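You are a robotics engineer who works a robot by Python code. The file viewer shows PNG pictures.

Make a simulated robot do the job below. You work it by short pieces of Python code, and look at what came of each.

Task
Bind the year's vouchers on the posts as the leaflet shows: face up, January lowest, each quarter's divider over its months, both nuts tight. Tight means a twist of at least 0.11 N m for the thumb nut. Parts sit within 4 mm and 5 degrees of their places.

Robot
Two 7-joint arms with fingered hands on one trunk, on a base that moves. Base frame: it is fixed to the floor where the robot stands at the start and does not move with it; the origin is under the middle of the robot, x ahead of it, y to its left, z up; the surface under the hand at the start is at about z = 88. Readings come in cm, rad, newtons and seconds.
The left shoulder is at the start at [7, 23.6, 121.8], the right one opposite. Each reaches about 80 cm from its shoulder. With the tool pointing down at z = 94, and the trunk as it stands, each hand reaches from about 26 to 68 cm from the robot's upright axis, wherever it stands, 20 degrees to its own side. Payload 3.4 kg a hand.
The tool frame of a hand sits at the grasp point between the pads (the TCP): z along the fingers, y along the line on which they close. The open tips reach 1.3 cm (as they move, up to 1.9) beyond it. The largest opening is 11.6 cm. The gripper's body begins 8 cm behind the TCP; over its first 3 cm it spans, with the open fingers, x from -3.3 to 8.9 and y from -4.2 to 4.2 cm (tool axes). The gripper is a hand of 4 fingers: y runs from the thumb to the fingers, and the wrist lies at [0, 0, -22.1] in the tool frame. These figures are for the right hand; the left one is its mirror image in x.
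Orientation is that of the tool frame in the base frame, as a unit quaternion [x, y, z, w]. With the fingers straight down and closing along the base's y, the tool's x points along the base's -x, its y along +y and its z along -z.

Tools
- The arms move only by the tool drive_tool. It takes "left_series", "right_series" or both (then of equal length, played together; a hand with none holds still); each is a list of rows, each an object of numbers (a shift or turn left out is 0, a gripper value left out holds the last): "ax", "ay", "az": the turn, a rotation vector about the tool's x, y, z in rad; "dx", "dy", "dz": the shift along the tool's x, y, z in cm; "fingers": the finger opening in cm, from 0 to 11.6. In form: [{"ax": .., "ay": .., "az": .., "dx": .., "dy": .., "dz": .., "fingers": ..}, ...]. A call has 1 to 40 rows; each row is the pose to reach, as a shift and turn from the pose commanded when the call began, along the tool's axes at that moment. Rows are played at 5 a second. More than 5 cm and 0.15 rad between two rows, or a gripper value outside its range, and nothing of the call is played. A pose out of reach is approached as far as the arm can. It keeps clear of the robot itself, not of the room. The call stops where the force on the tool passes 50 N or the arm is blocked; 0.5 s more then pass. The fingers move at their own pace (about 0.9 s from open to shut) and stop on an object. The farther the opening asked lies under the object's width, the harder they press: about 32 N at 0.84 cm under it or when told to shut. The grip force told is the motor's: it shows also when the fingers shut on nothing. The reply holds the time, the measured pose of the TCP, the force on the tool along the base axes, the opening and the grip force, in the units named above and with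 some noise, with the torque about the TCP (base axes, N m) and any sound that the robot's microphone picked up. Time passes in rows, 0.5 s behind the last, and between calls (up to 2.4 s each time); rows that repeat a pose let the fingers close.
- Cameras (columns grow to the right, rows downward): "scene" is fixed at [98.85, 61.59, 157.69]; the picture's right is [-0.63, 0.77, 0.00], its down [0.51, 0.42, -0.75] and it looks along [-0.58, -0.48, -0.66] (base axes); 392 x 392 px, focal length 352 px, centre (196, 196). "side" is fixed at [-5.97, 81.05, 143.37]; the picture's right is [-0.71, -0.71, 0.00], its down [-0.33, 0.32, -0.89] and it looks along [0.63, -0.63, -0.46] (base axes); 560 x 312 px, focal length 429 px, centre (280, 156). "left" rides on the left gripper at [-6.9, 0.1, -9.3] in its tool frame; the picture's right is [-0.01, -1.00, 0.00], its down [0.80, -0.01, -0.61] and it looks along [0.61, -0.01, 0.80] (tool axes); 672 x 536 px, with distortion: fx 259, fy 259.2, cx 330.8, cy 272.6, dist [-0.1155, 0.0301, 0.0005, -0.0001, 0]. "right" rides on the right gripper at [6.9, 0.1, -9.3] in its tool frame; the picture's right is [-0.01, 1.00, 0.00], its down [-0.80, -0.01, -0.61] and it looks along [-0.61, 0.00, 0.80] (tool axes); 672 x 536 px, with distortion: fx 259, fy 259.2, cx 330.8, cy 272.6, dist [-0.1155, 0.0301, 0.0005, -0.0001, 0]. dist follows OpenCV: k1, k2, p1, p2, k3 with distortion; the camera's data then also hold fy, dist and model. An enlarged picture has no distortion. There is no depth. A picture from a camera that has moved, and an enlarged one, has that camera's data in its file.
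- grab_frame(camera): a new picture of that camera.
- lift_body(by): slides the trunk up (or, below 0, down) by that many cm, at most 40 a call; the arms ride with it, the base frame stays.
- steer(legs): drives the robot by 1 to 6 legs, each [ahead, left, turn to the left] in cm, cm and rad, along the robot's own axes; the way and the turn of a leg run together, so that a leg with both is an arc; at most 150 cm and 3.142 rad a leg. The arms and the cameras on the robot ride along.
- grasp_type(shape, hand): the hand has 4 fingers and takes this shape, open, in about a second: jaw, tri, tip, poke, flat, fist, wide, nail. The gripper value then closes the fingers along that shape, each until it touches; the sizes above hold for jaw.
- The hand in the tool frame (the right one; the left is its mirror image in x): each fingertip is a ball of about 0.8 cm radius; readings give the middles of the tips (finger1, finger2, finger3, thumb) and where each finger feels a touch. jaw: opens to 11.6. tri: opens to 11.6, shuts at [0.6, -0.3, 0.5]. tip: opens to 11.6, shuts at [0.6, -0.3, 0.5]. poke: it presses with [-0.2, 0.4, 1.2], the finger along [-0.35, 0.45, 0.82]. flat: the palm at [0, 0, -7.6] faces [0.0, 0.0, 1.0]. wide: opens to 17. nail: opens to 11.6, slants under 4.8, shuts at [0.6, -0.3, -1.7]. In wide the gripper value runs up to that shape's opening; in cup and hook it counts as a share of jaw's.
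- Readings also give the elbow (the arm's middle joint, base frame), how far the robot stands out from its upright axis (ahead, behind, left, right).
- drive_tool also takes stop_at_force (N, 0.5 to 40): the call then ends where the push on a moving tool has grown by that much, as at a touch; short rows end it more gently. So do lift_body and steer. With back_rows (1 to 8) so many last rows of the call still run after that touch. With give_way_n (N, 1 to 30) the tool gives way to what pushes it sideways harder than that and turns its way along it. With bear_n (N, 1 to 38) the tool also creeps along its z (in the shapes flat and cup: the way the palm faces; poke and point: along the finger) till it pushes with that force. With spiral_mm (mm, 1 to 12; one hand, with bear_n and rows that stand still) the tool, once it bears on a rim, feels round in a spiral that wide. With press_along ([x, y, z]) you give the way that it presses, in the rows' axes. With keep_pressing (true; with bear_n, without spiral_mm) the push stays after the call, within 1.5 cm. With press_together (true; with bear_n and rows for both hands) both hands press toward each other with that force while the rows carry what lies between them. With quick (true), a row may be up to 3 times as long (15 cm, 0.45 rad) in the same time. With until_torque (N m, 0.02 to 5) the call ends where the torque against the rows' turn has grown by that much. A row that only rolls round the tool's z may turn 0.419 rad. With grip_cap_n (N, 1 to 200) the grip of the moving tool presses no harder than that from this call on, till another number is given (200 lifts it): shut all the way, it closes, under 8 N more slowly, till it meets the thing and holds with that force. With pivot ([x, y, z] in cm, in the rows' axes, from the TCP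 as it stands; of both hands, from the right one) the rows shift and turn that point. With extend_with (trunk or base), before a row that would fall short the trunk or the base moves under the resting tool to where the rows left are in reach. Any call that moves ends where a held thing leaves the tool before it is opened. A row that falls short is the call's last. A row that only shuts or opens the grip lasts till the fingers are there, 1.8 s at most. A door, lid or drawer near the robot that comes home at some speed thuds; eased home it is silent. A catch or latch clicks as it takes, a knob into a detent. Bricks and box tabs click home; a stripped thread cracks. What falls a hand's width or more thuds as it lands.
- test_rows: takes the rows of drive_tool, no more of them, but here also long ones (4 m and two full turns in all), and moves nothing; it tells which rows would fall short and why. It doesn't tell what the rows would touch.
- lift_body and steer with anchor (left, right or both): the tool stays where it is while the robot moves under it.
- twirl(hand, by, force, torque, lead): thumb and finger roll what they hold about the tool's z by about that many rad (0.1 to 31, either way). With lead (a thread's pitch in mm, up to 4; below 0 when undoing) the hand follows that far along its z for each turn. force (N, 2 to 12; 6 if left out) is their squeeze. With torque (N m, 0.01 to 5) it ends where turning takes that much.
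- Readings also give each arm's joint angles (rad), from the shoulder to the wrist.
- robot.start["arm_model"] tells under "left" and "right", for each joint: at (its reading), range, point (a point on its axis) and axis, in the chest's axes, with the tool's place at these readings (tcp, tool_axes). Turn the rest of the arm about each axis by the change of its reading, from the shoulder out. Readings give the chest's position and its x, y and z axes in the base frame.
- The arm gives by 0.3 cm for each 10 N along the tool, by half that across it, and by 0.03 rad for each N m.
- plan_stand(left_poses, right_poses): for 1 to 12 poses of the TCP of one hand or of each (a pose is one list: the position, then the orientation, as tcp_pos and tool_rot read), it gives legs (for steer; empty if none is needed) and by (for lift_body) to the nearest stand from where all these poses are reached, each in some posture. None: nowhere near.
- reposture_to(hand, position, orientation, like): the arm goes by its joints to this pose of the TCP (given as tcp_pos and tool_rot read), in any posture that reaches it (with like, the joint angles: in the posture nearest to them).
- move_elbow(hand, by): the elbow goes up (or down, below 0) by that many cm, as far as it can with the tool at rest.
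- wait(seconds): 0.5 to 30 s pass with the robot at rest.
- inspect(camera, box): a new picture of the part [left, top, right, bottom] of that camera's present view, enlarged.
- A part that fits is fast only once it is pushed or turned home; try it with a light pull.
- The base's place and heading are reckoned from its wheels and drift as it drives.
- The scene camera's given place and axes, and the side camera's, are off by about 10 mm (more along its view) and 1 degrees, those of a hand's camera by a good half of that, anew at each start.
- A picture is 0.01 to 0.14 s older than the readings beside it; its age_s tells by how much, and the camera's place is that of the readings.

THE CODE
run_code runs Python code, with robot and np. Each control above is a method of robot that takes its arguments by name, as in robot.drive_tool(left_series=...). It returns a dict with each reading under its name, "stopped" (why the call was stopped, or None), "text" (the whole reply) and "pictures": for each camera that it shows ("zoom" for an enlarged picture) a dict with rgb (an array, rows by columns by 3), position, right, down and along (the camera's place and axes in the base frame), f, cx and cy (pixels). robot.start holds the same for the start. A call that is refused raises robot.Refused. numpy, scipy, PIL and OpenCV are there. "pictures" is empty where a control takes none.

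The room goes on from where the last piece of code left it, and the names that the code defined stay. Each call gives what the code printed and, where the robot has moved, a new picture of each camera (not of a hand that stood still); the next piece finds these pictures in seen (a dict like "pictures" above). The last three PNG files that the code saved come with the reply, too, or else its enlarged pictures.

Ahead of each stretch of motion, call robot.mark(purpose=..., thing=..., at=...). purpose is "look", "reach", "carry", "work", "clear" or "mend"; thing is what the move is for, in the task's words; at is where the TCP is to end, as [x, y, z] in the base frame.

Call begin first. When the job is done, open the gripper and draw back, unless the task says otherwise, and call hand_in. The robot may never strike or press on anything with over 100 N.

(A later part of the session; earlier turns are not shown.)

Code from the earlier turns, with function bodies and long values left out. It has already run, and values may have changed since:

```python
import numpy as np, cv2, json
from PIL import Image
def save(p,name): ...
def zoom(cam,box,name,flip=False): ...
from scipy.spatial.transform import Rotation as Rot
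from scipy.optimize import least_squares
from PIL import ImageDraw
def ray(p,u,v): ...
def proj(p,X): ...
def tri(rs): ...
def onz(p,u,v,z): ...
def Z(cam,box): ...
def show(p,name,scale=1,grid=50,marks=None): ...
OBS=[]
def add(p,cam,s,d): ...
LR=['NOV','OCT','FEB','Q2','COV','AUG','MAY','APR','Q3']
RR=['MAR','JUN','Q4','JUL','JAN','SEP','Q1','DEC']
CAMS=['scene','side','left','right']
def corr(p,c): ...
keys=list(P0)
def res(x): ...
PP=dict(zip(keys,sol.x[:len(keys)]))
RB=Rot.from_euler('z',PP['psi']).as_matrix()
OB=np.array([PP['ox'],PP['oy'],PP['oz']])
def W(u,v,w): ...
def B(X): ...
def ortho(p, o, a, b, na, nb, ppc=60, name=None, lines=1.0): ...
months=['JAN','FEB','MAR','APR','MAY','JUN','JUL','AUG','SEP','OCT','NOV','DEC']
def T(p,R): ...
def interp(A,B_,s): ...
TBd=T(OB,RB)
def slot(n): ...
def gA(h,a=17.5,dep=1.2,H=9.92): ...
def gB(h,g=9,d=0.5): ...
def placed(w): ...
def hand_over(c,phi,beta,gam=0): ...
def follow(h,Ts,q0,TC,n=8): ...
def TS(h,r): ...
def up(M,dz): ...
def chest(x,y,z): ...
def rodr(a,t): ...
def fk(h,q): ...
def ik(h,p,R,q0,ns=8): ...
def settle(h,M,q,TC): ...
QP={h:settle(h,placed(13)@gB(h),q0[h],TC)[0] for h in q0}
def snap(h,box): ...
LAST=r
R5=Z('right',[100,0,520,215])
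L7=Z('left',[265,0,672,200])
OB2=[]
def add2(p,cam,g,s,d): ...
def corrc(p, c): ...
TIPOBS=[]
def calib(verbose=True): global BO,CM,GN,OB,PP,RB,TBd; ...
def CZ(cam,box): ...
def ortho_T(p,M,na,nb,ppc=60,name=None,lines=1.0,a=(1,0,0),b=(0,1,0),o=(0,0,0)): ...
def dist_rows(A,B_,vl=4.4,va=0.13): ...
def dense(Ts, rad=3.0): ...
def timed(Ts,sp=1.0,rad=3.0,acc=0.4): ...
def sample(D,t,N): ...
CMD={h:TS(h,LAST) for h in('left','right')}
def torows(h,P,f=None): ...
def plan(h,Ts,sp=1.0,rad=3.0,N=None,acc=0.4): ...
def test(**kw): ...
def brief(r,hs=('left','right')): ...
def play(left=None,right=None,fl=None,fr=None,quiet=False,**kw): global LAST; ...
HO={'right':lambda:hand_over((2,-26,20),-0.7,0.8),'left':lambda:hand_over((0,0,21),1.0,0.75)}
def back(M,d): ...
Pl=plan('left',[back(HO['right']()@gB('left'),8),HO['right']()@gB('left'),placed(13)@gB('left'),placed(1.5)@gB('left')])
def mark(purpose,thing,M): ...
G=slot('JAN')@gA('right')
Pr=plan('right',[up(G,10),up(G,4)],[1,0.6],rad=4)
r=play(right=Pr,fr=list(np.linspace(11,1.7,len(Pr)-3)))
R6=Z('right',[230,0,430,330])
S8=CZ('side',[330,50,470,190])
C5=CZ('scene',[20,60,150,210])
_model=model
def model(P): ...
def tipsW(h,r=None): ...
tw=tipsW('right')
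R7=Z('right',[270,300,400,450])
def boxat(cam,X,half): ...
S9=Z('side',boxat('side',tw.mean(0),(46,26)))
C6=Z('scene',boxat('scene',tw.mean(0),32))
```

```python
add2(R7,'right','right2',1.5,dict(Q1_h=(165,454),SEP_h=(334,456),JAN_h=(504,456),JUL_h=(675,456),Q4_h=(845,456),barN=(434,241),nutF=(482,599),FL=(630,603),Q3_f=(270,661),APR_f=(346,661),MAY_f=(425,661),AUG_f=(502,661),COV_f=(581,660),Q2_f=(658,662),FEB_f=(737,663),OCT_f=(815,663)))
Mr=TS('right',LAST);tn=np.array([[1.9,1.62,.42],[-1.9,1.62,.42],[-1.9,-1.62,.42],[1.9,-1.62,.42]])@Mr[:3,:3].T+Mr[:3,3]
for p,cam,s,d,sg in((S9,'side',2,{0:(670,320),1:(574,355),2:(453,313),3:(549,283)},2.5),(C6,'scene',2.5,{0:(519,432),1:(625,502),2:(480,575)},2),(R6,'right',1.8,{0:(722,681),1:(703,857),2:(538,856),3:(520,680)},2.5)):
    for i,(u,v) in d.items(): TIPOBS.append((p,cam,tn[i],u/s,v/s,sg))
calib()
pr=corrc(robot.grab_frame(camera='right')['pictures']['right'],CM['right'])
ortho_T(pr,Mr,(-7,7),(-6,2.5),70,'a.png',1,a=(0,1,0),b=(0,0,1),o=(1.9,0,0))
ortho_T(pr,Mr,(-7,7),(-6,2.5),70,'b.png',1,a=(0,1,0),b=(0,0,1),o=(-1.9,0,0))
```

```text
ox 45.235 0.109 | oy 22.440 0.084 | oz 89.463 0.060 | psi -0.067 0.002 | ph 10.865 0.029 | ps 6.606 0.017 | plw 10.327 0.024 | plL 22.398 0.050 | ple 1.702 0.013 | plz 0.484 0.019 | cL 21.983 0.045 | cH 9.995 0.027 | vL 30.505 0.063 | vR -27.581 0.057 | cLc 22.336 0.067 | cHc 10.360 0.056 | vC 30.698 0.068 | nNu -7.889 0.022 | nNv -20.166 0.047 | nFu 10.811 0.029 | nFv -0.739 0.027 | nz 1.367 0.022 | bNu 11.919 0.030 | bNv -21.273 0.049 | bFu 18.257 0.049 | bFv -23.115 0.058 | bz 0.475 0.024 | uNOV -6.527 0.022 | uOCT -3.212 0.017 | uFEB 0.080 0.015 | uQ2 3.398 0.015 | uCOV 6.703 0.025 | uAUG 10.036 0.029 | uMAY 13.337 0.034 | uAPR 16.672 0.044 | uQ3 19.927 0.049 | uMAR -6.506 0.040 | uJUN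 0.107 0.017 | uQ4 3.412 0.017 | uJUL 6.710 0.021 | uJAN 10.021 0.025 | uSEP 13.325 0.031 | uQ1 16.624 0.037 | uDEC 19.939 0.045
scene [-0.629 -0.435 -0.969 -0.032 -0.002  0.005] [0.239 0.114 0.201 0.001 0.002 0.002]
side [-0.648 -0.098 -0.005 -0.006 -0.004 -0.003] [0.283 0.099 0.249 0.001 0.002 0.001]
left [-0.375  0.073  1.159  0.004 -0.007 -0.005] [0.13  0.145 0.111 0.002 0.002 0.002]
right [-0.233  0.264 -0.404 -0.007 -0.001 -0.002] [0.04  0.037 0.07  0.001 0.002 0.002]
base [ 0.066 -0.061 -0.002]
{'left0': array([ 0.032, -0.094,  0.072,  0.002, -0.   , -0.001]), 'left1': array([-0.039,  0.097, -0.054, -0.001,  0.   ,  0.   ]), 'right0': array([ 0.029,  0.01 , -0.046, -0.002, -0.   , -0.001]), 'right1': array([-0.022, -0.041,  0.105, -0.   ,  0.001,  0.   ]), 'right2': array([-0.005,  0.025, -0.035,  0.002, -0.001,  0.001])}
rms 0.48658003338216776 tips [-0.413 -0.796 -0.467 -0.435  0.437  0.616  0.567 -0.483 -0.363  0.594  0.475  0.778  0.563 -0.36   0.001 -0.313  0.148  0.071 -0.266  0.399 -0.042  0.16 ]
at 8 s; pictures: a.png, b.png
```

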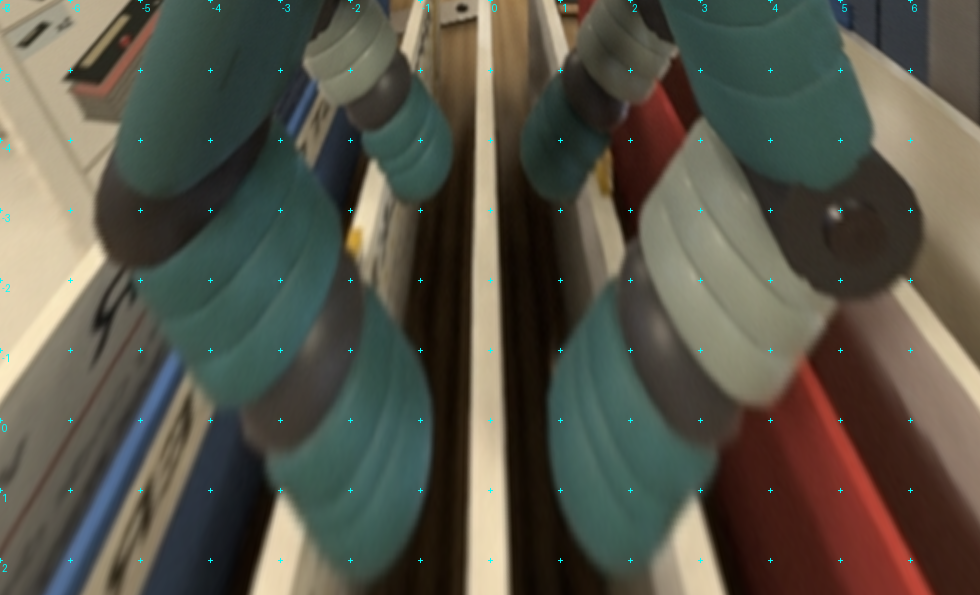

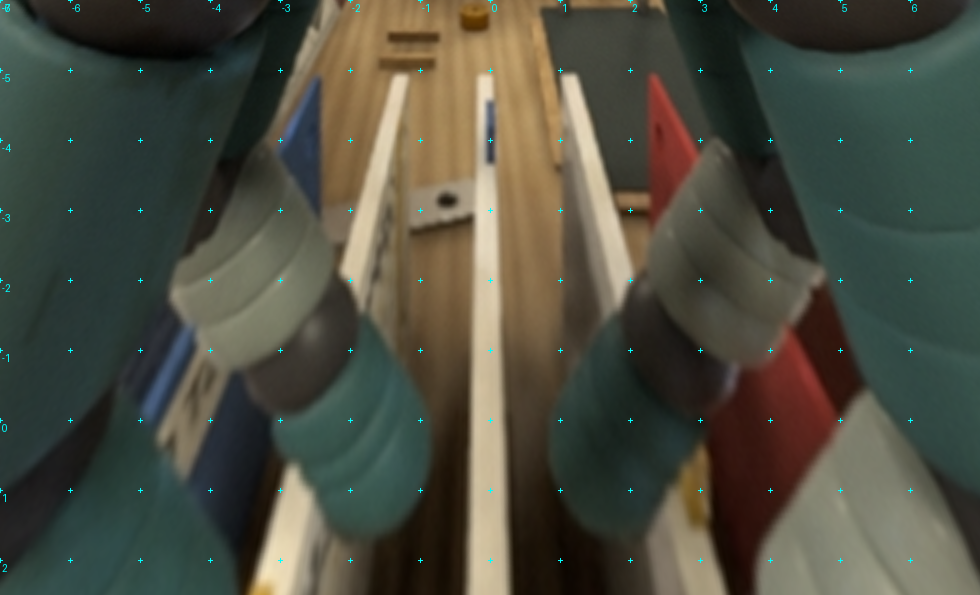

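```python
def sync(*hs):
    for h in hs: CMD[h]=TS(h,LAST)
def HH(n): return PP['cHc'] if n=='COV' else PP['cH']
def grasp(n,h,a,hd=0.75): return slot(n)@gA(h,a,hd-0.42,HH(n))
sync('right')
G=grasp('JAN','right',16.7)
Pr=plan('right',[up(G,1.8),G],[0.4,0.2],rad=0.8)
print(len(Pr))
r=play(right=Pr,fr=1.3,stop_at_force=4,grip_cap_n=25)
print(r['text'])
```

```text
4
t=9.8 stopped=None
 right B[  9.95 -44.2    9.45] err[-0.07  0.08 -0.22] [ 0.     0.    -0.001] F[0.6, -0.5, -0.8] Tq[0.01, -0.03, -0.01] gap 1.26/0.0N q[ 1.64  0.9  -1.93  1.65 -1.56  1.26  0.74]
 right joints allow a turn about the tool's z of: [2.269, -3.665]
t: 9.8
left_tcp_pos: [45.72, 45.83, 128.88]
left_tool_rot: [0.033, 0.999, -0.001, 0.0]
left_ft_force: [0.0, -0.2, -0.2]
left_wrist_torque: [-0.03, -0.03, 0.03]
left_finger_gap: 11.57
left_finger_force: 0.0
left_shape: jaw
left_fingertips: [[-1.9, 6.55, 0.52], [1.91, 6.54, 0.47], [1.86, -6.58, 0.47], [-1.86, -6.53, 0.5]]
left_joint angles: [0.014, 2.018, 0.332, 1.735, 2.084, -1.805, 1.869]
left_elbow: [16.94, 53.91, 142.73]
right_tcp_pos: [52.2, -22.33, 98.91]
right_tool_rot: [-0.683, 0.731, 0.0, 0.0]
right_ft_force: [0.6, -0.5, -0.8]
right_wrist_torque: [0.01, -0.03, -0.01]
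right_finger_gap: 1.26
right_finger_force: 0.0
right_shape: jaw
right_fingertips: [[1.9, 1.48, 0.55], [-1.87, 1.39, 0.53], [-1.9, -1.56, 0.57], [1.87, -1.38, 0.53]]
right_joint angles: [1.639, 0.901, -1.932, 1.653, -1.555, 1.257, 0.744]
right_elbow: [27.35, -38.29, 130.37]
right joints allow a turn about the tool's z of: [2.269, -3.665]
trunk travel left (down, up): [-80.5, 13.5]
robot x, y, heading: [4.64, 6.86, -0.069]
stands out: [55.1, 26.3, 55.0, 50.6]
chest position: [4.74, 6.91, 130.15]
chest axes: [[0.9977, -0.0678, -0.0024], [0.0678, 0.9977, -0.0005], [0.0024, 0.0003, 1.0]]
at 10 s; pictures: scene, right, side
```

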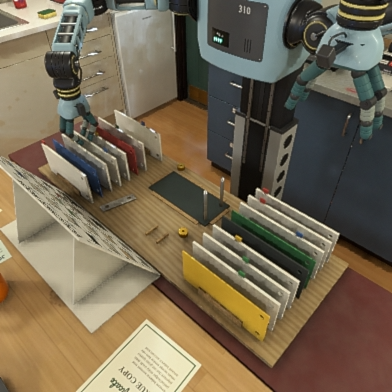

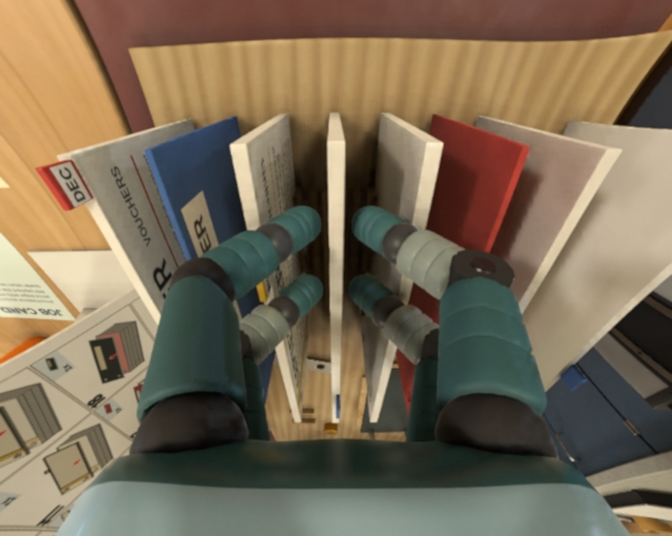

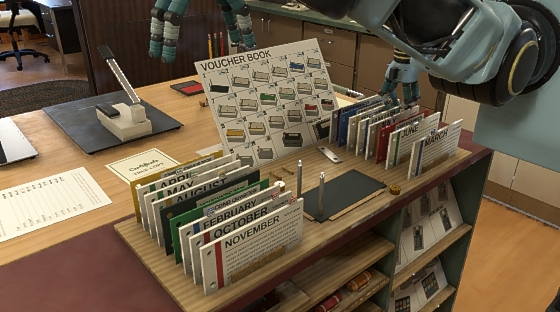

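```python
TH={n:0.62 for n in months};TH.update(Q1=.3,Q2=.3,Q3=.3,Q4=.3,COV=.45)
INRACK=set(LR+RR)
def cardpts(n='JAN'):
    a,b=np.meshgrid([-5.2,0,5.2],np.linspace(-22.2,0.2,12));return np.c_[a.ravel(),b.ravel(),0*a.ravel()]
def handpts(h,op=11.6):
    s=1 if h=='right' else -1;P=[]
    yt=op/2+0.8;ym=4.3+(op-1.7)*0.15
    for x in(-1.9,1.9):
        for sy in(-1,1):
            for t in np.linspace(0,1,4): P.append((x,sy*(yt*(1-t)+ym*t),0.5*(1-t)-3.6*t,0.85+0.2*t))
            P.append((x,sy*(ym+2.7)/2,-5.6,1.1));P.append((x*.8,sy*2.2,-9.3,2.3))
    P+=[(s*7.2,0,-10,2.0),(s*5,0,-10.5,1.2),(0,0,-13,3.8),(0,0,-17,4.2),(0,0,-22,5.5)]
    return np.array(P)
def envdist(X,skip=()):
    Xb=(X-OB)@RB;d=np.full(len(Xb),99.)
    for n in INRACK-set(skip):
        v=PP['vL'] if n in LR else PP['vR']
        lo=np.array([PP['u'+n]-.35,v-22.2,0]);hi=np.array([PP['u'+n]+.35,v+.2,11.0 if n in months else 10.4])
        d=np.minimum(d,np.linalg.norm(np.maximum(np.maximum(lo-Xb,Xb-hi),0),axis=1))
    if 'posts' not in skip:
        for u in(-3.3,3.3): d=np.minimum(d,np.hypot(np.hypot(Xb[:,0]-u,Xb[:,1]),np.maximum(Xb[:,2]-10.9,0))-.5)
    return d
def xf(M,X): return X@M[:3,:3].T+M[:3,3]
def clear_card(P,GT,skip): return np.array([envdist(xf(M@np.linalg.inv(GT),cardpts()),skip).min() for M in P])
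def clear_hand(h,P,op,skip=()):
    H=handpts(h,op);return np.array([(envdist(xf(M,H[:,:3]),skip)-H[:,3]).min() for M in P])
def hh(Ml,Mr,ol,or_):
    a=handpts('left',ol);b=handpts('right',or_)
    return (np.linalg.norm(xf(Ml,a[:,:3])[:,None]-xf(Mr,b[:,:3])[None],axis=2)-a[:,3][:,None]-b[:,3][None]).min()
r=play(right=[CMD['right']]*3,fr=0)
print(r['right_fingertips'])
GT=np.linalg.inv(slot('JAN'))@TS('right',r);print(GT)
GA=gA('right',-GT[1,3],5-GT[0,3],10)
mark('carry','January voucher',HO['right']()@GA)
Pr=plan('right',[up(CMD['right'],3),up(CMD['right'],13.5),HO['right']()@GA],[0.35,0.9,1],rad=[0,1,2.5,0])
print(clear_card(Pr,GA,['JAN']),test(right=Pr))
print(hh(HO['right']()@gB('left',9),HO['right']()@GA,11.6,0.6))
```

```text
t=11.4 stopped=None
 right B[  9.94 -44.22   9.42] err[-0.08  0.06 -0.25] [0. 0. 0.] F[0.0, -0.1, 1.0] Tq[0.02, 0.05, 0.05] gap 0.32/25.3N q[ 1.64  0.9  -1.93  1.65 -1.56  1.25  0.74]
 right_touch: [[1.88, 0.45, 0.45], [-1.91, 0.45, 0.41], [-1.98, -0.23, 0.4], [1.91, -0.17, 0.36]] / right joints allow a turn about the tool's z of: [2.269, -3.665]
[[1.87, 0.78, 0.39], [-1.94, 0.79, 0.35], [-1.98, -0.7, 0.41], [1.93, -0.67, 0.35]]
[[  0.      0.     -1.      4.42 ]
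 [ -1.     -0.      0.    -16.642]
 [ -0.      1.      0.      0.083]
 [  0.      0.      0.      1.   ]]
[2.955 2.955 2.955 2.955 2.955 2.539 2.451 3.1   2.853 3.131 3.882 4.287 4.742 5.208 5.377] every row is in reach
right fingertips at the last pose, as now bent (base frame): [[41.8, -10.8, 112.7], [44.4, -8.0, 112.7], [45.2, -8.8, 111.6], [42.5, -11.5, 111.6]]
1.9411747939585595
at 11 s; pictures: scene, right, side
```

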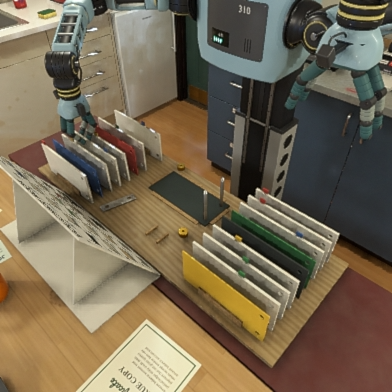

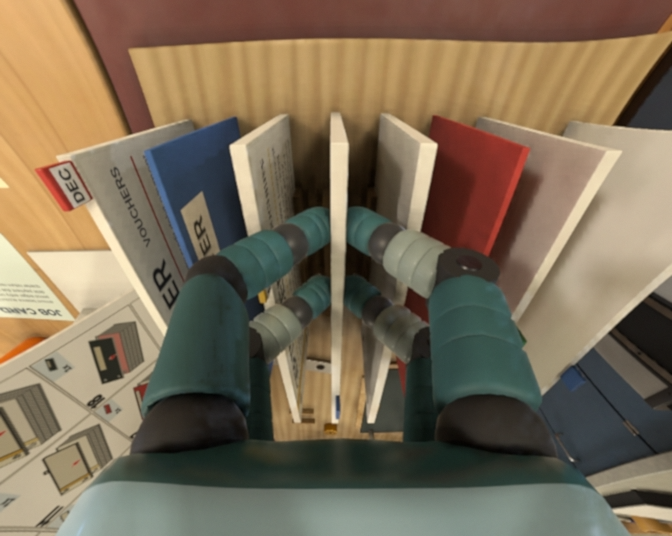

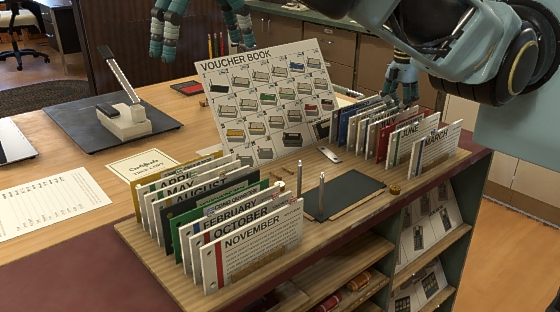

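```python
r=play(right=Pr)
INRACK.discard('JAN')
Mr=TS('right',r);CE=Mr@np.linalg.inv(GA)
def cardmarks(M,n='JAN'):
    t=TH[n]/2;L=22.0;H=10.0;e=0
    if n=='COV': L=22.2;H=10.36;e=0.2
    return xf(M,np.array([[H/2,e,t],[-H/2,e,t],[H/2,-L,t],[-H/2,-L,t],[3.3,-1.5,t],[-3.3,-1.5,t]]))
c=xf(CE,np.array([[0,-11,0.]]))[0]
S10=CZ('side',boxat('side',c,(80,60)));show(S10,'a.png',2,50,cardmarks(CE))
C7=CZ('scene',boxat('scene',c,60));show(C7,'b.png',2.3,50,cardmarks(CE))
R8=CZ('right',[230,60,440,450]);show(R8,'c.png',1.5,50,cardmarks(CE))
```

```text
t=14.8 stopped=None
 right B[  0.62 -32.42  22.93] err[-0.11  0.01 -0.15] [ 0.001 -0.002  0.003] F[0.5, -0.9, -0.7] Tq[-0.07, 0.0, 0.0] gap 0.32/24.6N q[ 1.7   0.83 -1.79  1.55 -0.7   1.6   1.36]
 right_touch: [[1.99, 0.36, 0.46], [-1.92, 0.33, 0.45], [-1.93, -0.29, 0.43], [1.87, -0.21, 0.4]] / right joints allow a turn about the tool's z of: [1.92, -4.538]
at 15 s; pictures: scene, right, side, a.png, b.png, c.png
```

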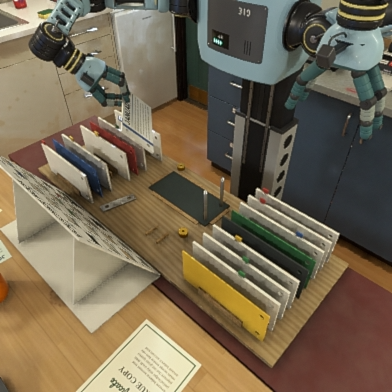

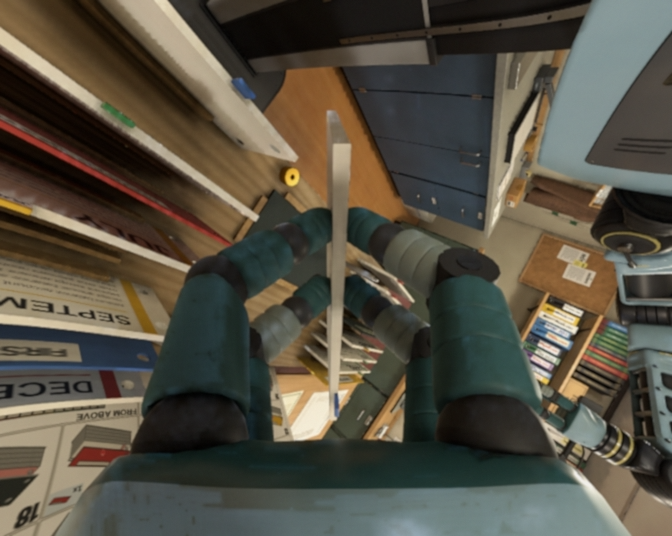

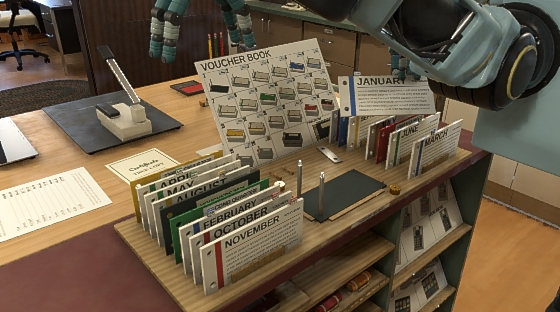

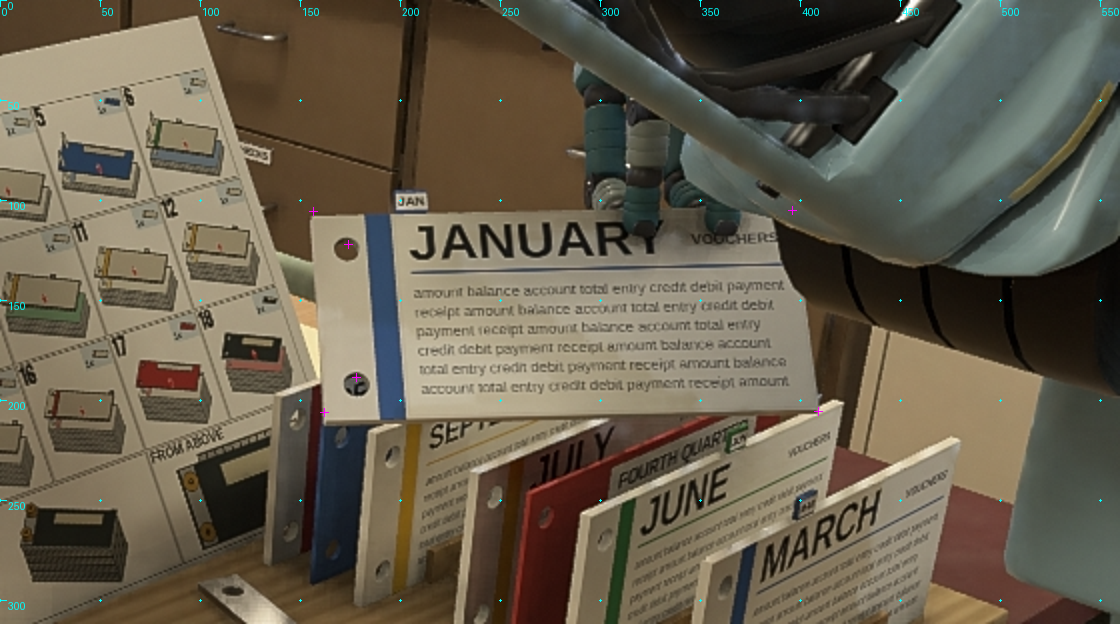

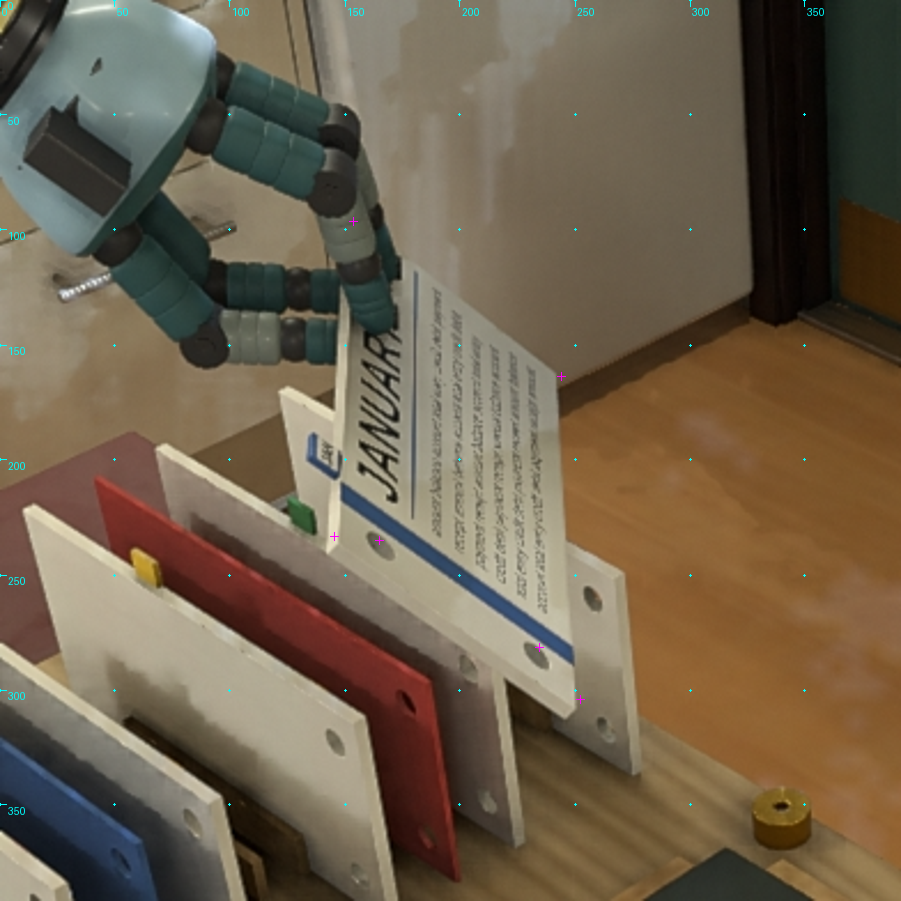

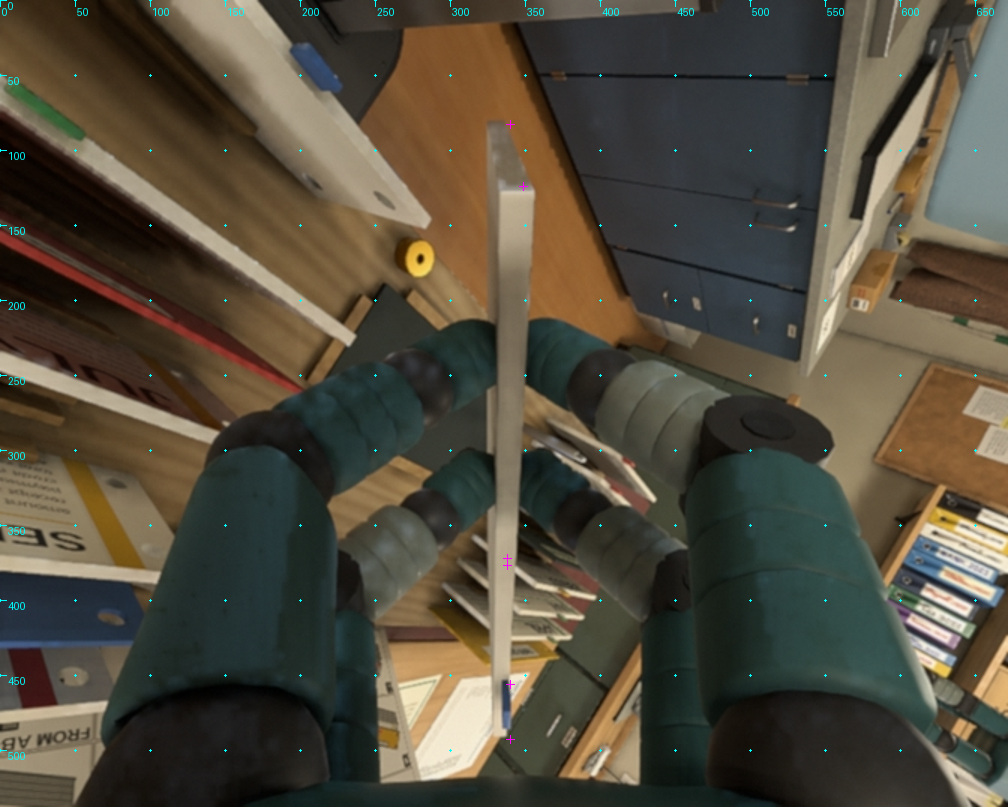

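```python
def fitpose(M0,obs,sig=(1.0,0.1),verbose=True):
    # obs: (picture, X in the thing's frame, u, v)
    def mk(x): return M0@T(x[:3],Rot.from_rotvec(x[3:]).as_matrix())
    def res(x):
        M=mk(x);return np.r_[np.concatenate([proj(p,xf(M,np.array([X],float)))[0]-[u,v] for p,X,u,v in obs])/0.7,x[:3]/sig[0],x[3:]/sig[1]]
    s=least_squares(res,np.zeros(6))
    if verbose: print('fit',s.x,'rms',np.sqrt((s.fun[:-6]**2).mean())*.7)
    return mk(s.x)
K=cardmarks(np.eye(4))
ob=[(S10,K[i],u/2,v/2) for i,(u,v) in {0:(311,215),1:(324,420),3:(815,410),4:(346,249),5:(356,384)}.items()]
ob+=[(C7,K[i],u/2.3,v/2.3) for i,(u,v) in {0:(339,546),1:(576,709),3:(557,375),4:(381,546),5:(537,655)}.items()]
ob+=[(R8,K[i],u/1.5,v/1.5) for i,(u,v) in {2:(534,189),3:(503,121),0:(507,736)}.items()]
CF=fitpose(CE,ob)
print(np.linalg.inv(CE)@CF@np.array([0,-9,0,1]))
def chestT(r=None):
    r=r or LAST;return T(r['chest position'],np.array(r['chest axes']))
print(chestT())
TC=T(LAST['chest position'],RB)
GBl=CF@gB('left',9,-0.2)
MID=interp(placed(22)@gB('left'),back(GBl,6),0.35);MID[2,3]+=5
print(B(MID[:3,3]))
qm,e=settle('left',MID,QP['left'],TC);print(qm,e)
for d in(8,6,4,0): print(d,settle('left',back(GBl,d),qm,TC))
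qs=np.array(LAST['left_joint angles'])
for s in np.linspace(0,1,9):
    p,R,pts,_=fk('left',qs*(1-s)+qm*s);M=TC@T(p,R);print(B(M[:3,3]),B(xf(TC,pts[3:4])[0]),clear_hand('left',[M],11.6))
```

```text
fit [-0.171 -0.031 -0.289 -0.012 -0.037  0.013] rms 0.7170356310114112
[-0.058 -9.03  -0.18   1.   ]
[[  0.998  -0.068  -0.002   4.76 ]
 [  0.068   0.998  -0.001   6.79 ]
 [  0.003   0.      1.    129.67 ]
 [  0.      0.      0.      1.   ]]
[ -0.013 -12.559  27.918]
[ 1.759  0.685 -1.448  2.172  1.586 -1.534  1.272] 1.3087003339033269e-05
8 (array([ 1.332,  0.648, -1.377,  2.46 ,  0.779, -1.35 ,  1.114]), np.float64(2.666556941714286e-05))
6 (array([ 1.258,  0.609, -1.371,  2.403,  0.717, -1.346,  1.073]), np.float64(2.4022532203341975e-05))
4 (array([ 1.184,  0.57 , -1.358,  2.342,  0.66 , -1.338,  1.027]), np.float64(2.1312545563034746e-05))
0 (array([ 1.047,  0.488, -1.321,  2.212,  0.56 , -1.309,  0.929]), np.float64(1.5965348953036104e-05))
[-1.474 23.15  39.86 ] [-30.099  29.182  53.317] [27.503]
[-2.054 24.554 36.121] [-31.738  31.2    48.91 ] [23.003]
[-1.256 22.892 32.256] [-31.397  32.284  44.294] [18.436]
[ 0.533 18.507 29.33 ] [-29.167  32.389  40.289] [15.004]
[ 2.432 12.128 27.891] [-25.465  31.523  37.607] [14.037]
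[ 3.51   4.756 27.779] [-20.951  29.749  36.726] [13.88]
[ 3.252 -2.495 28.278] [-16.407  27.173  37.812] [15.468]
[ 1.817 -8.556 28.511] [-12.596  23.936  40.71 ] [16.124]
[ -0.013 -12.559  27.918] [-10.136  20.199  44.992] [16.164]
at 15 s; pictures: none, as the robot has not moved
```

```python
MID[:3,3]=W(-1,-8,27)
qm,e=settle('left',MID,qm,TC);print(qm)
mark('reach','January voucher',GBl)
r=robot.reposture_to(hand='left',position=[float(x) for x in MID[:3,3]],orientation=[float(x) for x in Rot.from_matrix(MID[:3,:3]).as_quat()],like=[float(x) for x in qm]);LAST=r
CMD['left']=MID;brief(r)
sync('left')
Pl=plan('left',[back(GBl,7),back(GBl,3)],[0.9,0.5],rad=3)
print(len(Pl),test(left=Pl));print([round(hh(M,TS('right',r),11.6,.6),1) for M in Pl],clear_hand('left',Pl,11.6))
def carddist(h,P,op,CF):
    H=handpts(h,op);out=[]
    for M in P:
        X=xf(np.linalg.inv(CF)@M,H[:,:3]);out.append((np.linalg.norm(np.maximum(np.maximum([-5,-22,-.3]-X,X-[5,0,.3]),0),axis=1)-H[:,3]).min())
    return np.array(out)
print(carddist('left',Pl,11.6,CF))
```

```text
[ 1.694  0.874 -1.401  2.293  1.575 -1.546  1.2  ]
t=18.4 stopped=None
 left B[-0.91 -8.1  27.  ] err[ 0.09 -0.1  -0.  ] [-0.001 -0.002 -0.002] F[-0.1, -0.5, 0.5] Tq[0.0, 0.04, -0.04] gap 11.57/0.1N q[ 1.64  0.86 -1.35  2.3   1.55 -1.58  1.21]
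 right B[  0.53 -32.56  22.8 ] err[-0.2  -0.12 -0.28] [0.002 0.001 0.004] F[1.0, 0.2, -0.4] Tq[-0.07, 0.01, -0.01] gap 0.32/24.5N q[ 1.68  0.83 -1.79  1.56 -0.7   1.59  1.36]
 right_touch: [[1.87, 0.46, 0.36], [-1.8, 0.28, 0.42], [-1.87, -0.34, 0.47], [1.92, -0.19, 0.36]]
10 every row is in reach
left fingertips at the last pose, as now bent (base frame): [[47.5, -5.5, 115.5], [50.2, -2.7, 115.5], [43.4, 3.4, 105.9], [40.8, 0.7, 106.0]]
[np.float64(17.1), np.float64(15.8), np.float64(13.4), np.float64(11.1), np.float64(8.8), np.float64(6.5), np.float64(4.3), np.float64(2.8), np.float64(2.3), np.float64(2.3)] [13.442 13.318 13.396 13.821 14.59  13.034 11.093  9.332  7.979  7.239]
[10.074  9.394  8.58   7.782  7.012  6.297  5.476  4.187  2.449  1.711]
at 18 s; pictures: scene, left, side
```

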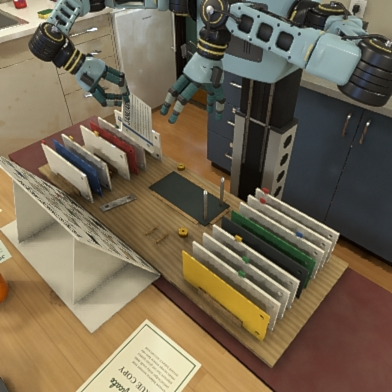

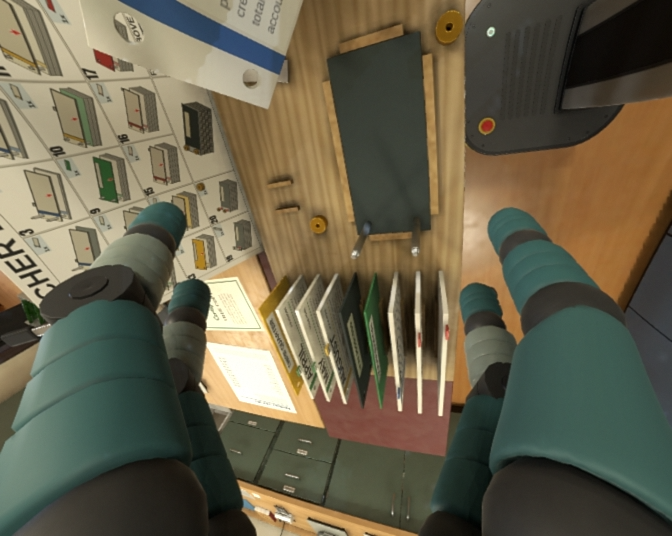

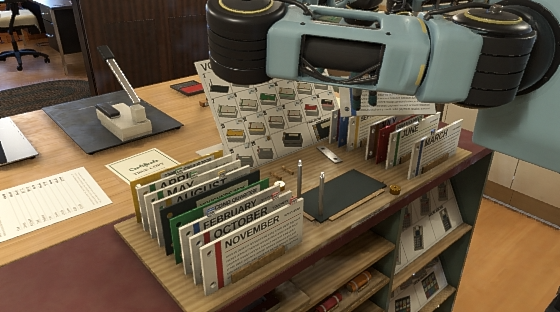

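```python
L8=Z('left',[255,10,475,420]);show(L8,'a.png',2.2)
L9=Z('left',[110,180,570,340]);show(L9,'b.png',2)
tw=tipsW('left')
C8=Z('scene',boxat('scene',tw.mean(0),42));show(C8,'c.png',2.5,25)
Ml=TS('left',LAST);tl=xf(Ml,np.array([[-1.9,6.56,.5],[1.9,6.56,.5],[1.9,-6.56,.5],[-1.9,-6.56,.5]]))
print(proj(corrc(L9,CM['left']),tl)*2,proj(corrc(C8,CM['scene']),tl)*2.5,sep='\n')
M=model(PP);print({k:(proj(corrc(L8,CM['left']),M[k])[0]*2.2).round() for k in('NR','FR','NL','FL','pN','pF','nutN','nutF','NOV_e','NOV_h','AUG_e','AUG_h')})
```

```text
[[ 209.553  425.029]
 [ 290.169  626.67 ]
 [1039.46   634.62 ]
 [1135.692  435.024]]
[[168.212 455.376]
 [267.507 553.933]
 [795.578 523.941]
 [691.997 434.724]]
{'NR': array([897.,  80.]), 'FR': array([629., 175.]), 'NL': array([904., 659.]), 'FL': array([710., 675.]), 'pN': array([862., 725.]), 'pF': array([699., 733.]), 'nutN': array([984.,  62.]), 'nutF': array([605., 649.]), 'NOV_e': array([947., 881.]), 'NOV_h': array([ 940., 1164.]), 'AUG_e': array([605., 872.]), 'AUG_h': array([ 677., 1122.])}
at 18 s; pictures: a.png, b.png, c.png
```

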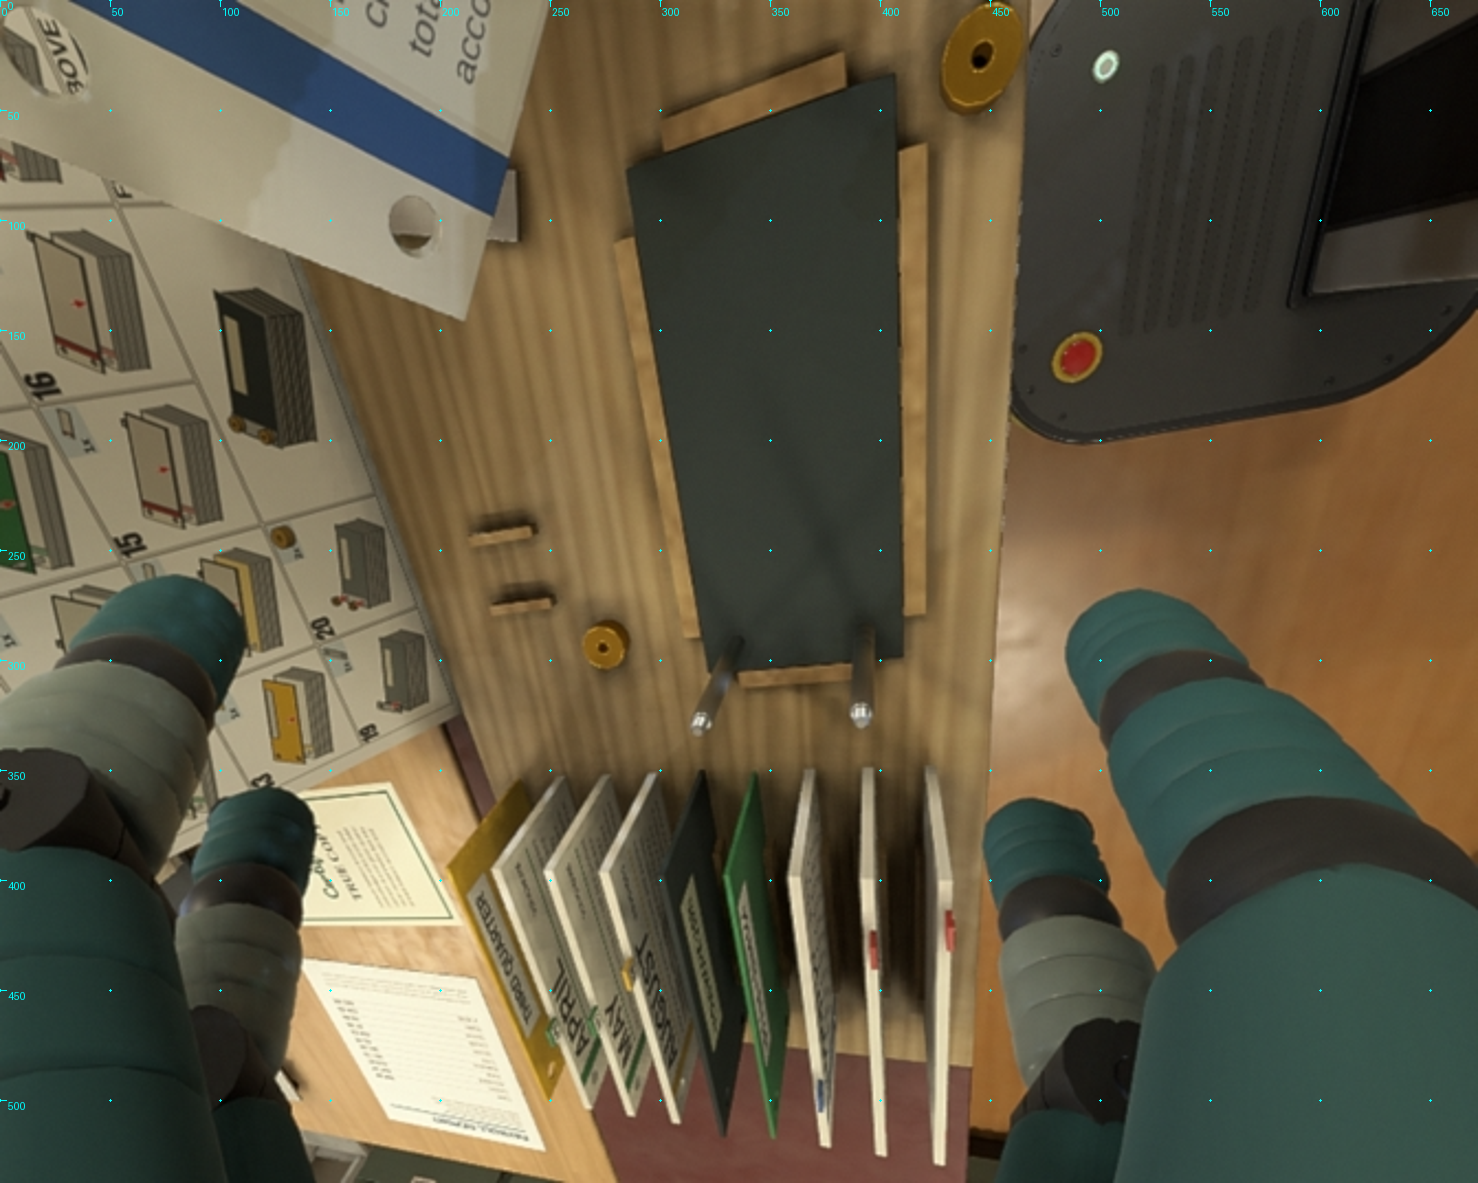

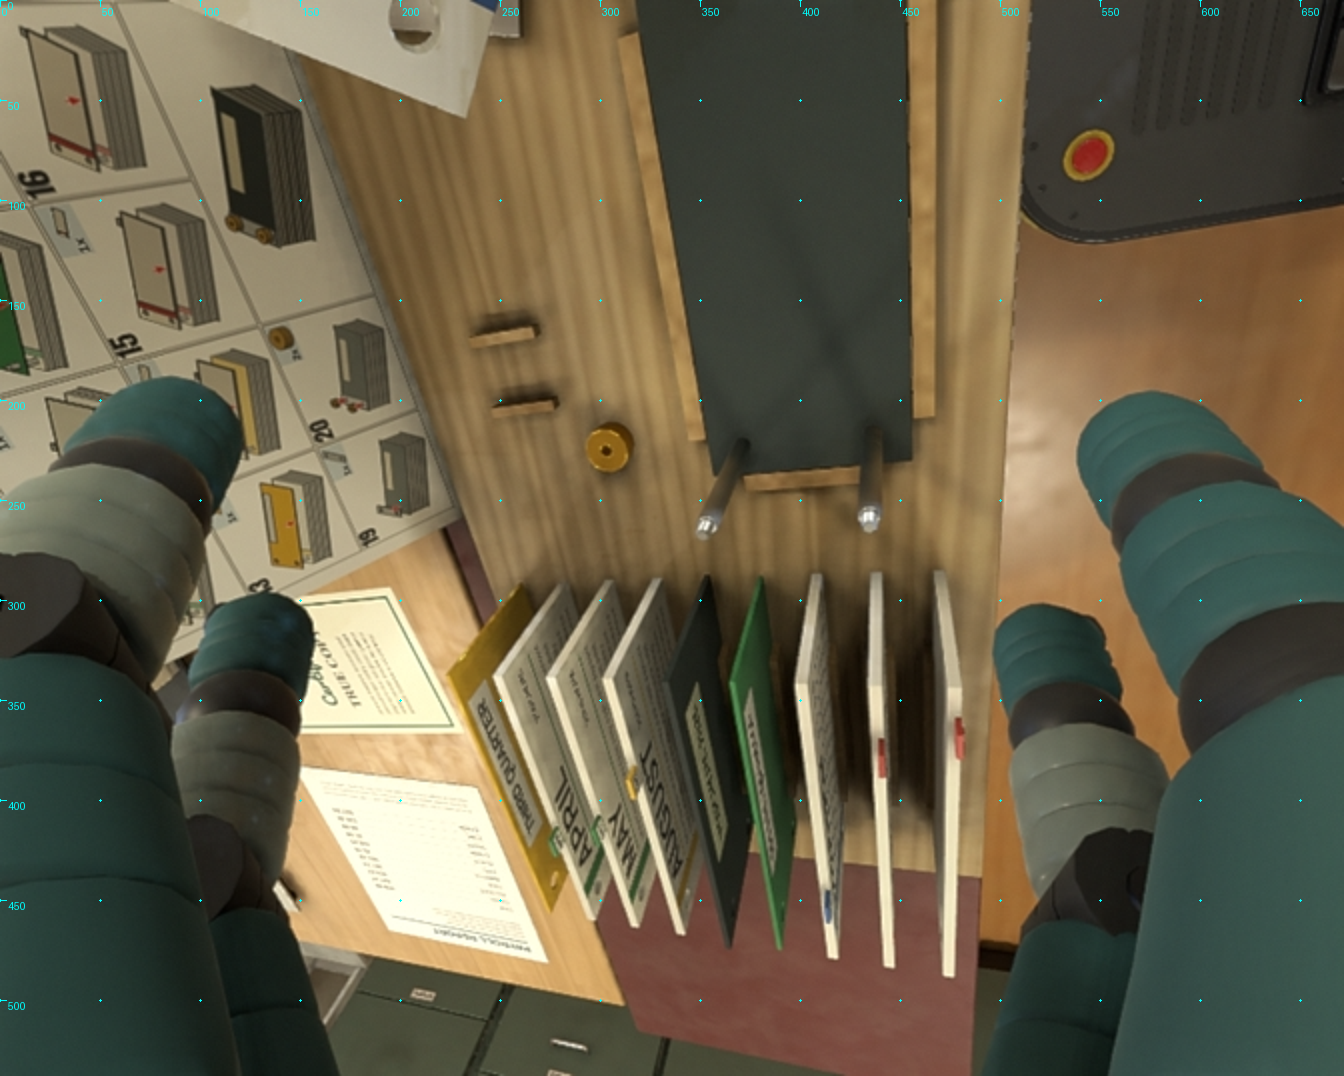

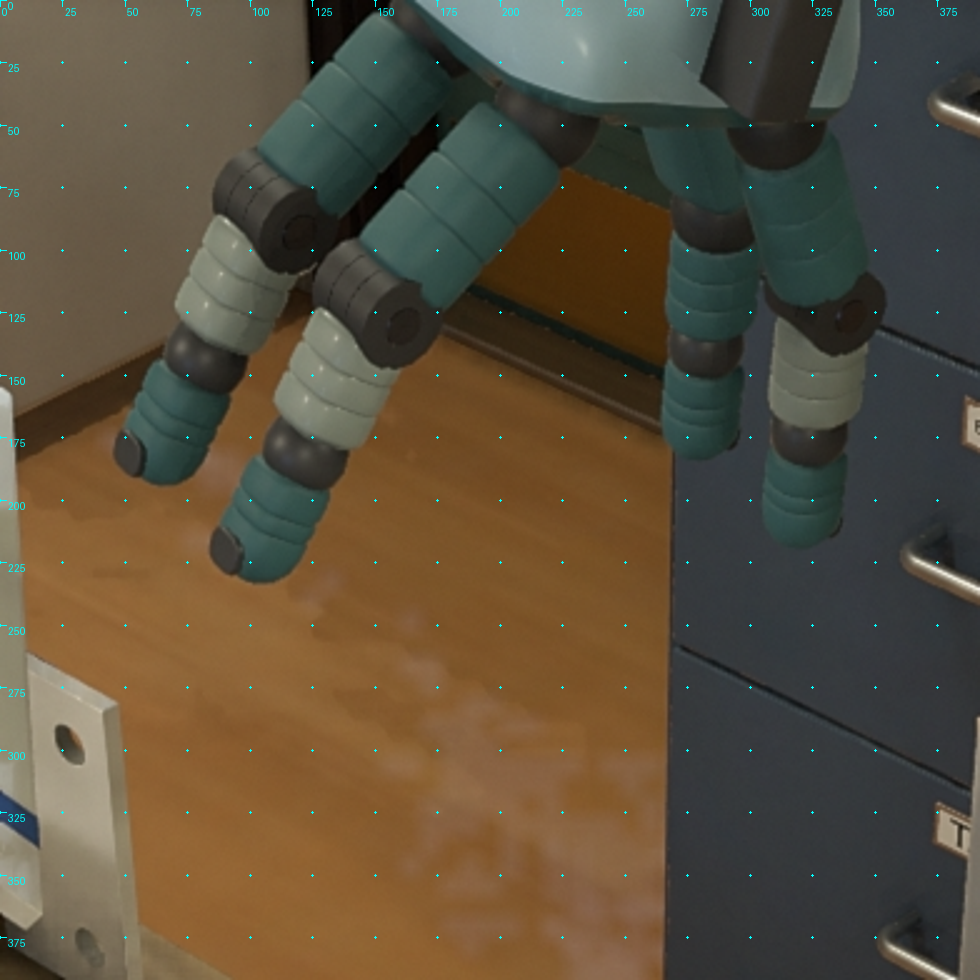

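```python
add2(L8,'left','left2',2.2,dict(NR=(895,73),FR=(627,170),NL=(903,657),FL=(709,673),pN=(861,721),pF=(698,730),nutN=(983,56),nutF=(603,648),NOV_e=(945,881),NOV_h=(939,1164),OCT_e=(867,878),OCT_h=(880,1155),FEB_e=(795,876),FEB_h=(825,1146),Q2_e=(726,875),Q2_h=(774,1137),AUG_e=(605,872),AUG_h=(676,1122),MAY_e=(549,871),MAY_h=(630,1115),APR_e=(497,870),APR_h=(588,1108),NOV_f=(930,767),OCT_f=(868,769),FEB_f=(810,770),Q2_f=(754,772),AUG_f=(653,774),MAY_f=(606,776),APR_f=(561,778)))
tm=xf(Ml,np.array([[-1.9,0,.35],[1.9,0,.35]]))
TIPOBS+=[(L9,'left',tm[0],660/2,444/2,np.array([2,5])),(L9,'left',tm[1],654.5/2,647/2,np.array([2,5]))]
calib()
CinA=np.linalg.inv(Mr)@CF   # card in the right tool's frame
CF=TS('right',LAST)@CinA
GBl=CF@gB('left',9,-0.2)
Pl=plan('left',[back(GBl,7),back(GBl,2.5)],[0.9,0.5],rad=3)
r=play(left=Pl);brief(r,['right'])
CF=TS('right',LAST)@CinA
L10=CZ('left',[110,60,570,400]);show(L10,'a.png',1.8,50,cardmarks(CF))
R9=CZ('right',[230,60,600,450]);show(R9,'b.png',1.5,50,cardmarks(CF))
```

```text
ox 45.189 0.049 | oy 22.337 0.042 | oz 89.492 0.050 | psi -0.066 0.001 | ph 10.825 0.023 | ps 6.594 0.012 | plw 10.305 0.016 | plL 22.358 0.030 | ple 1.697 0.013 | plz 0.473 0.019 | cL 21.926 0.028 | cH 9.967 0.020 | vL 30.444 0.037 | vR -27.523 0.032 | cLc 22.284 0.056 | cHc 10.331 0.053 | vC 30.636 0.044 | nNu -7.875 0.017 | nNv -20.127 0.030 | nFu 10.785 0.023 | nFv -0.733 0.026 | nz 1.358 0.022 | bNu 11.890 0.023 | bNv -21.226 0.032 | bFu 18.213 0.039 | bFv -23.065 0.042 | bz 0.470 0.023 | uNOV -6.505 0.018 | uOCT -3.200 0.015 | uFEB 0.083 0.014 | uQ2 3.392 0.013 | uCOV 6.687 0.023 | uAUG 10.009 0.023 | uMAY 13.304 0.025 | uAPR 16.624 0.033 | uQ3 19.878 0.037 | uMAR -6.493 0.038 | uJUN 0.108 0.017 | uQ4 3.406 0.016 | uJUL 6.696 0.017 | uJAN 9.998 0.019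 | uSEP 13.294 0.022 | uQ1 16.584 0.025 | uDEC 19.890 0.031
scene [-0.531 -0.492 -0.697 -0.032 -0.004  0.004] [0.142 0.097 0.115 0.001 0.001 0.001]
side [-0.441 -0.096  0.215 -0.006 -0.005 -0.004] [0.139 0.086 0.133 0.001 0.001 0.001]
left [-0.244  0.037  1.271  0.004 -0.006 -0.006] [0.04  0.06  0.057 0.001 0.001 0.001]
right [-0.257  0.248 -0.342 -0.006 -0.    -0.003] [0.035 0.036 0.06  0.001 0.001 0.001]
base [ 0.04  -0.068 -0.002]
{'left0': array([ 0.014, -0.067,  0.044,  0.002, -0.001, -0.001]), 'left1': array([-0.048,  0.128, -0.045, -0.002,  0.   ,  0.   ]), 'left2': array([-0.029,  0.002,  0.016, -0.   , -0.   ,  0.   ]), 'right0': array([ 0.011, -0.   , -0.032, -0.002, -0.   , -0.001]), 'right1': array([-0.039, -0.076,  0.119, -0.   ,  0.001, -0.   ]), 'right2': array([ 0.002,  0.041, -0.051,  0.002, -0.001,  0.001])}
rms 0.4813316177876117 tips [-0.326 -0.796 -0.456 -0.436  0.421  0.591  0.624 -0.506 -0.318  0.503  0.509  0.732  0.505 -0.393  0.362 -0.205  0.36   0.343 -0.227  0.628  0.065  0.206
  0.803 -0.847  0.56  -0.802]
t=21.2 stopped=None
 left B[  1.66 -23.44  21.11] err[-0.13  0.11 -0.01] [ 0.003  0.003 -0.002] F[-0.8, -0.2, -0.6] Tq[0.0, 0.02, 0.0] gap 11.57/0.1N q[ 1.47  0.56 -1.61  2.3   0.71 -1.19  1.22]
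 right_touch: [[1.86, 0.38, 0.43], [-1.83, 0.35, 0.46], [-1.93, -0.33, 0.45], [1.91, -0.2, 0.34]] / left joints allow a turn about the tool's z of: [5.236, -2.967]
t=21.2 stopped=None
 right B[  0.62 -32.42  22.76] err[-0.09 -0.09 -0.29] [0.002 0.001 0.004] F[-0.6, -0.2, -0.5] Tq[-0.06, 0.04, 0.0] gap 0.32/24.7N q[ 1.69  0.83 -1.78  1.56 -0.7   1.6   1.37]
 right_touch: [[1.86, 0.38, 0.43], [-1.83, 0.35, 0.46], [-1.93, -0.33, 0.45], [1.91, -0.2, 0.34]] / left joints allow a turn about the tool's z of: [5.236, -2.967]
at 21 s; pictures: scene, left, side, a.png, b.png
```

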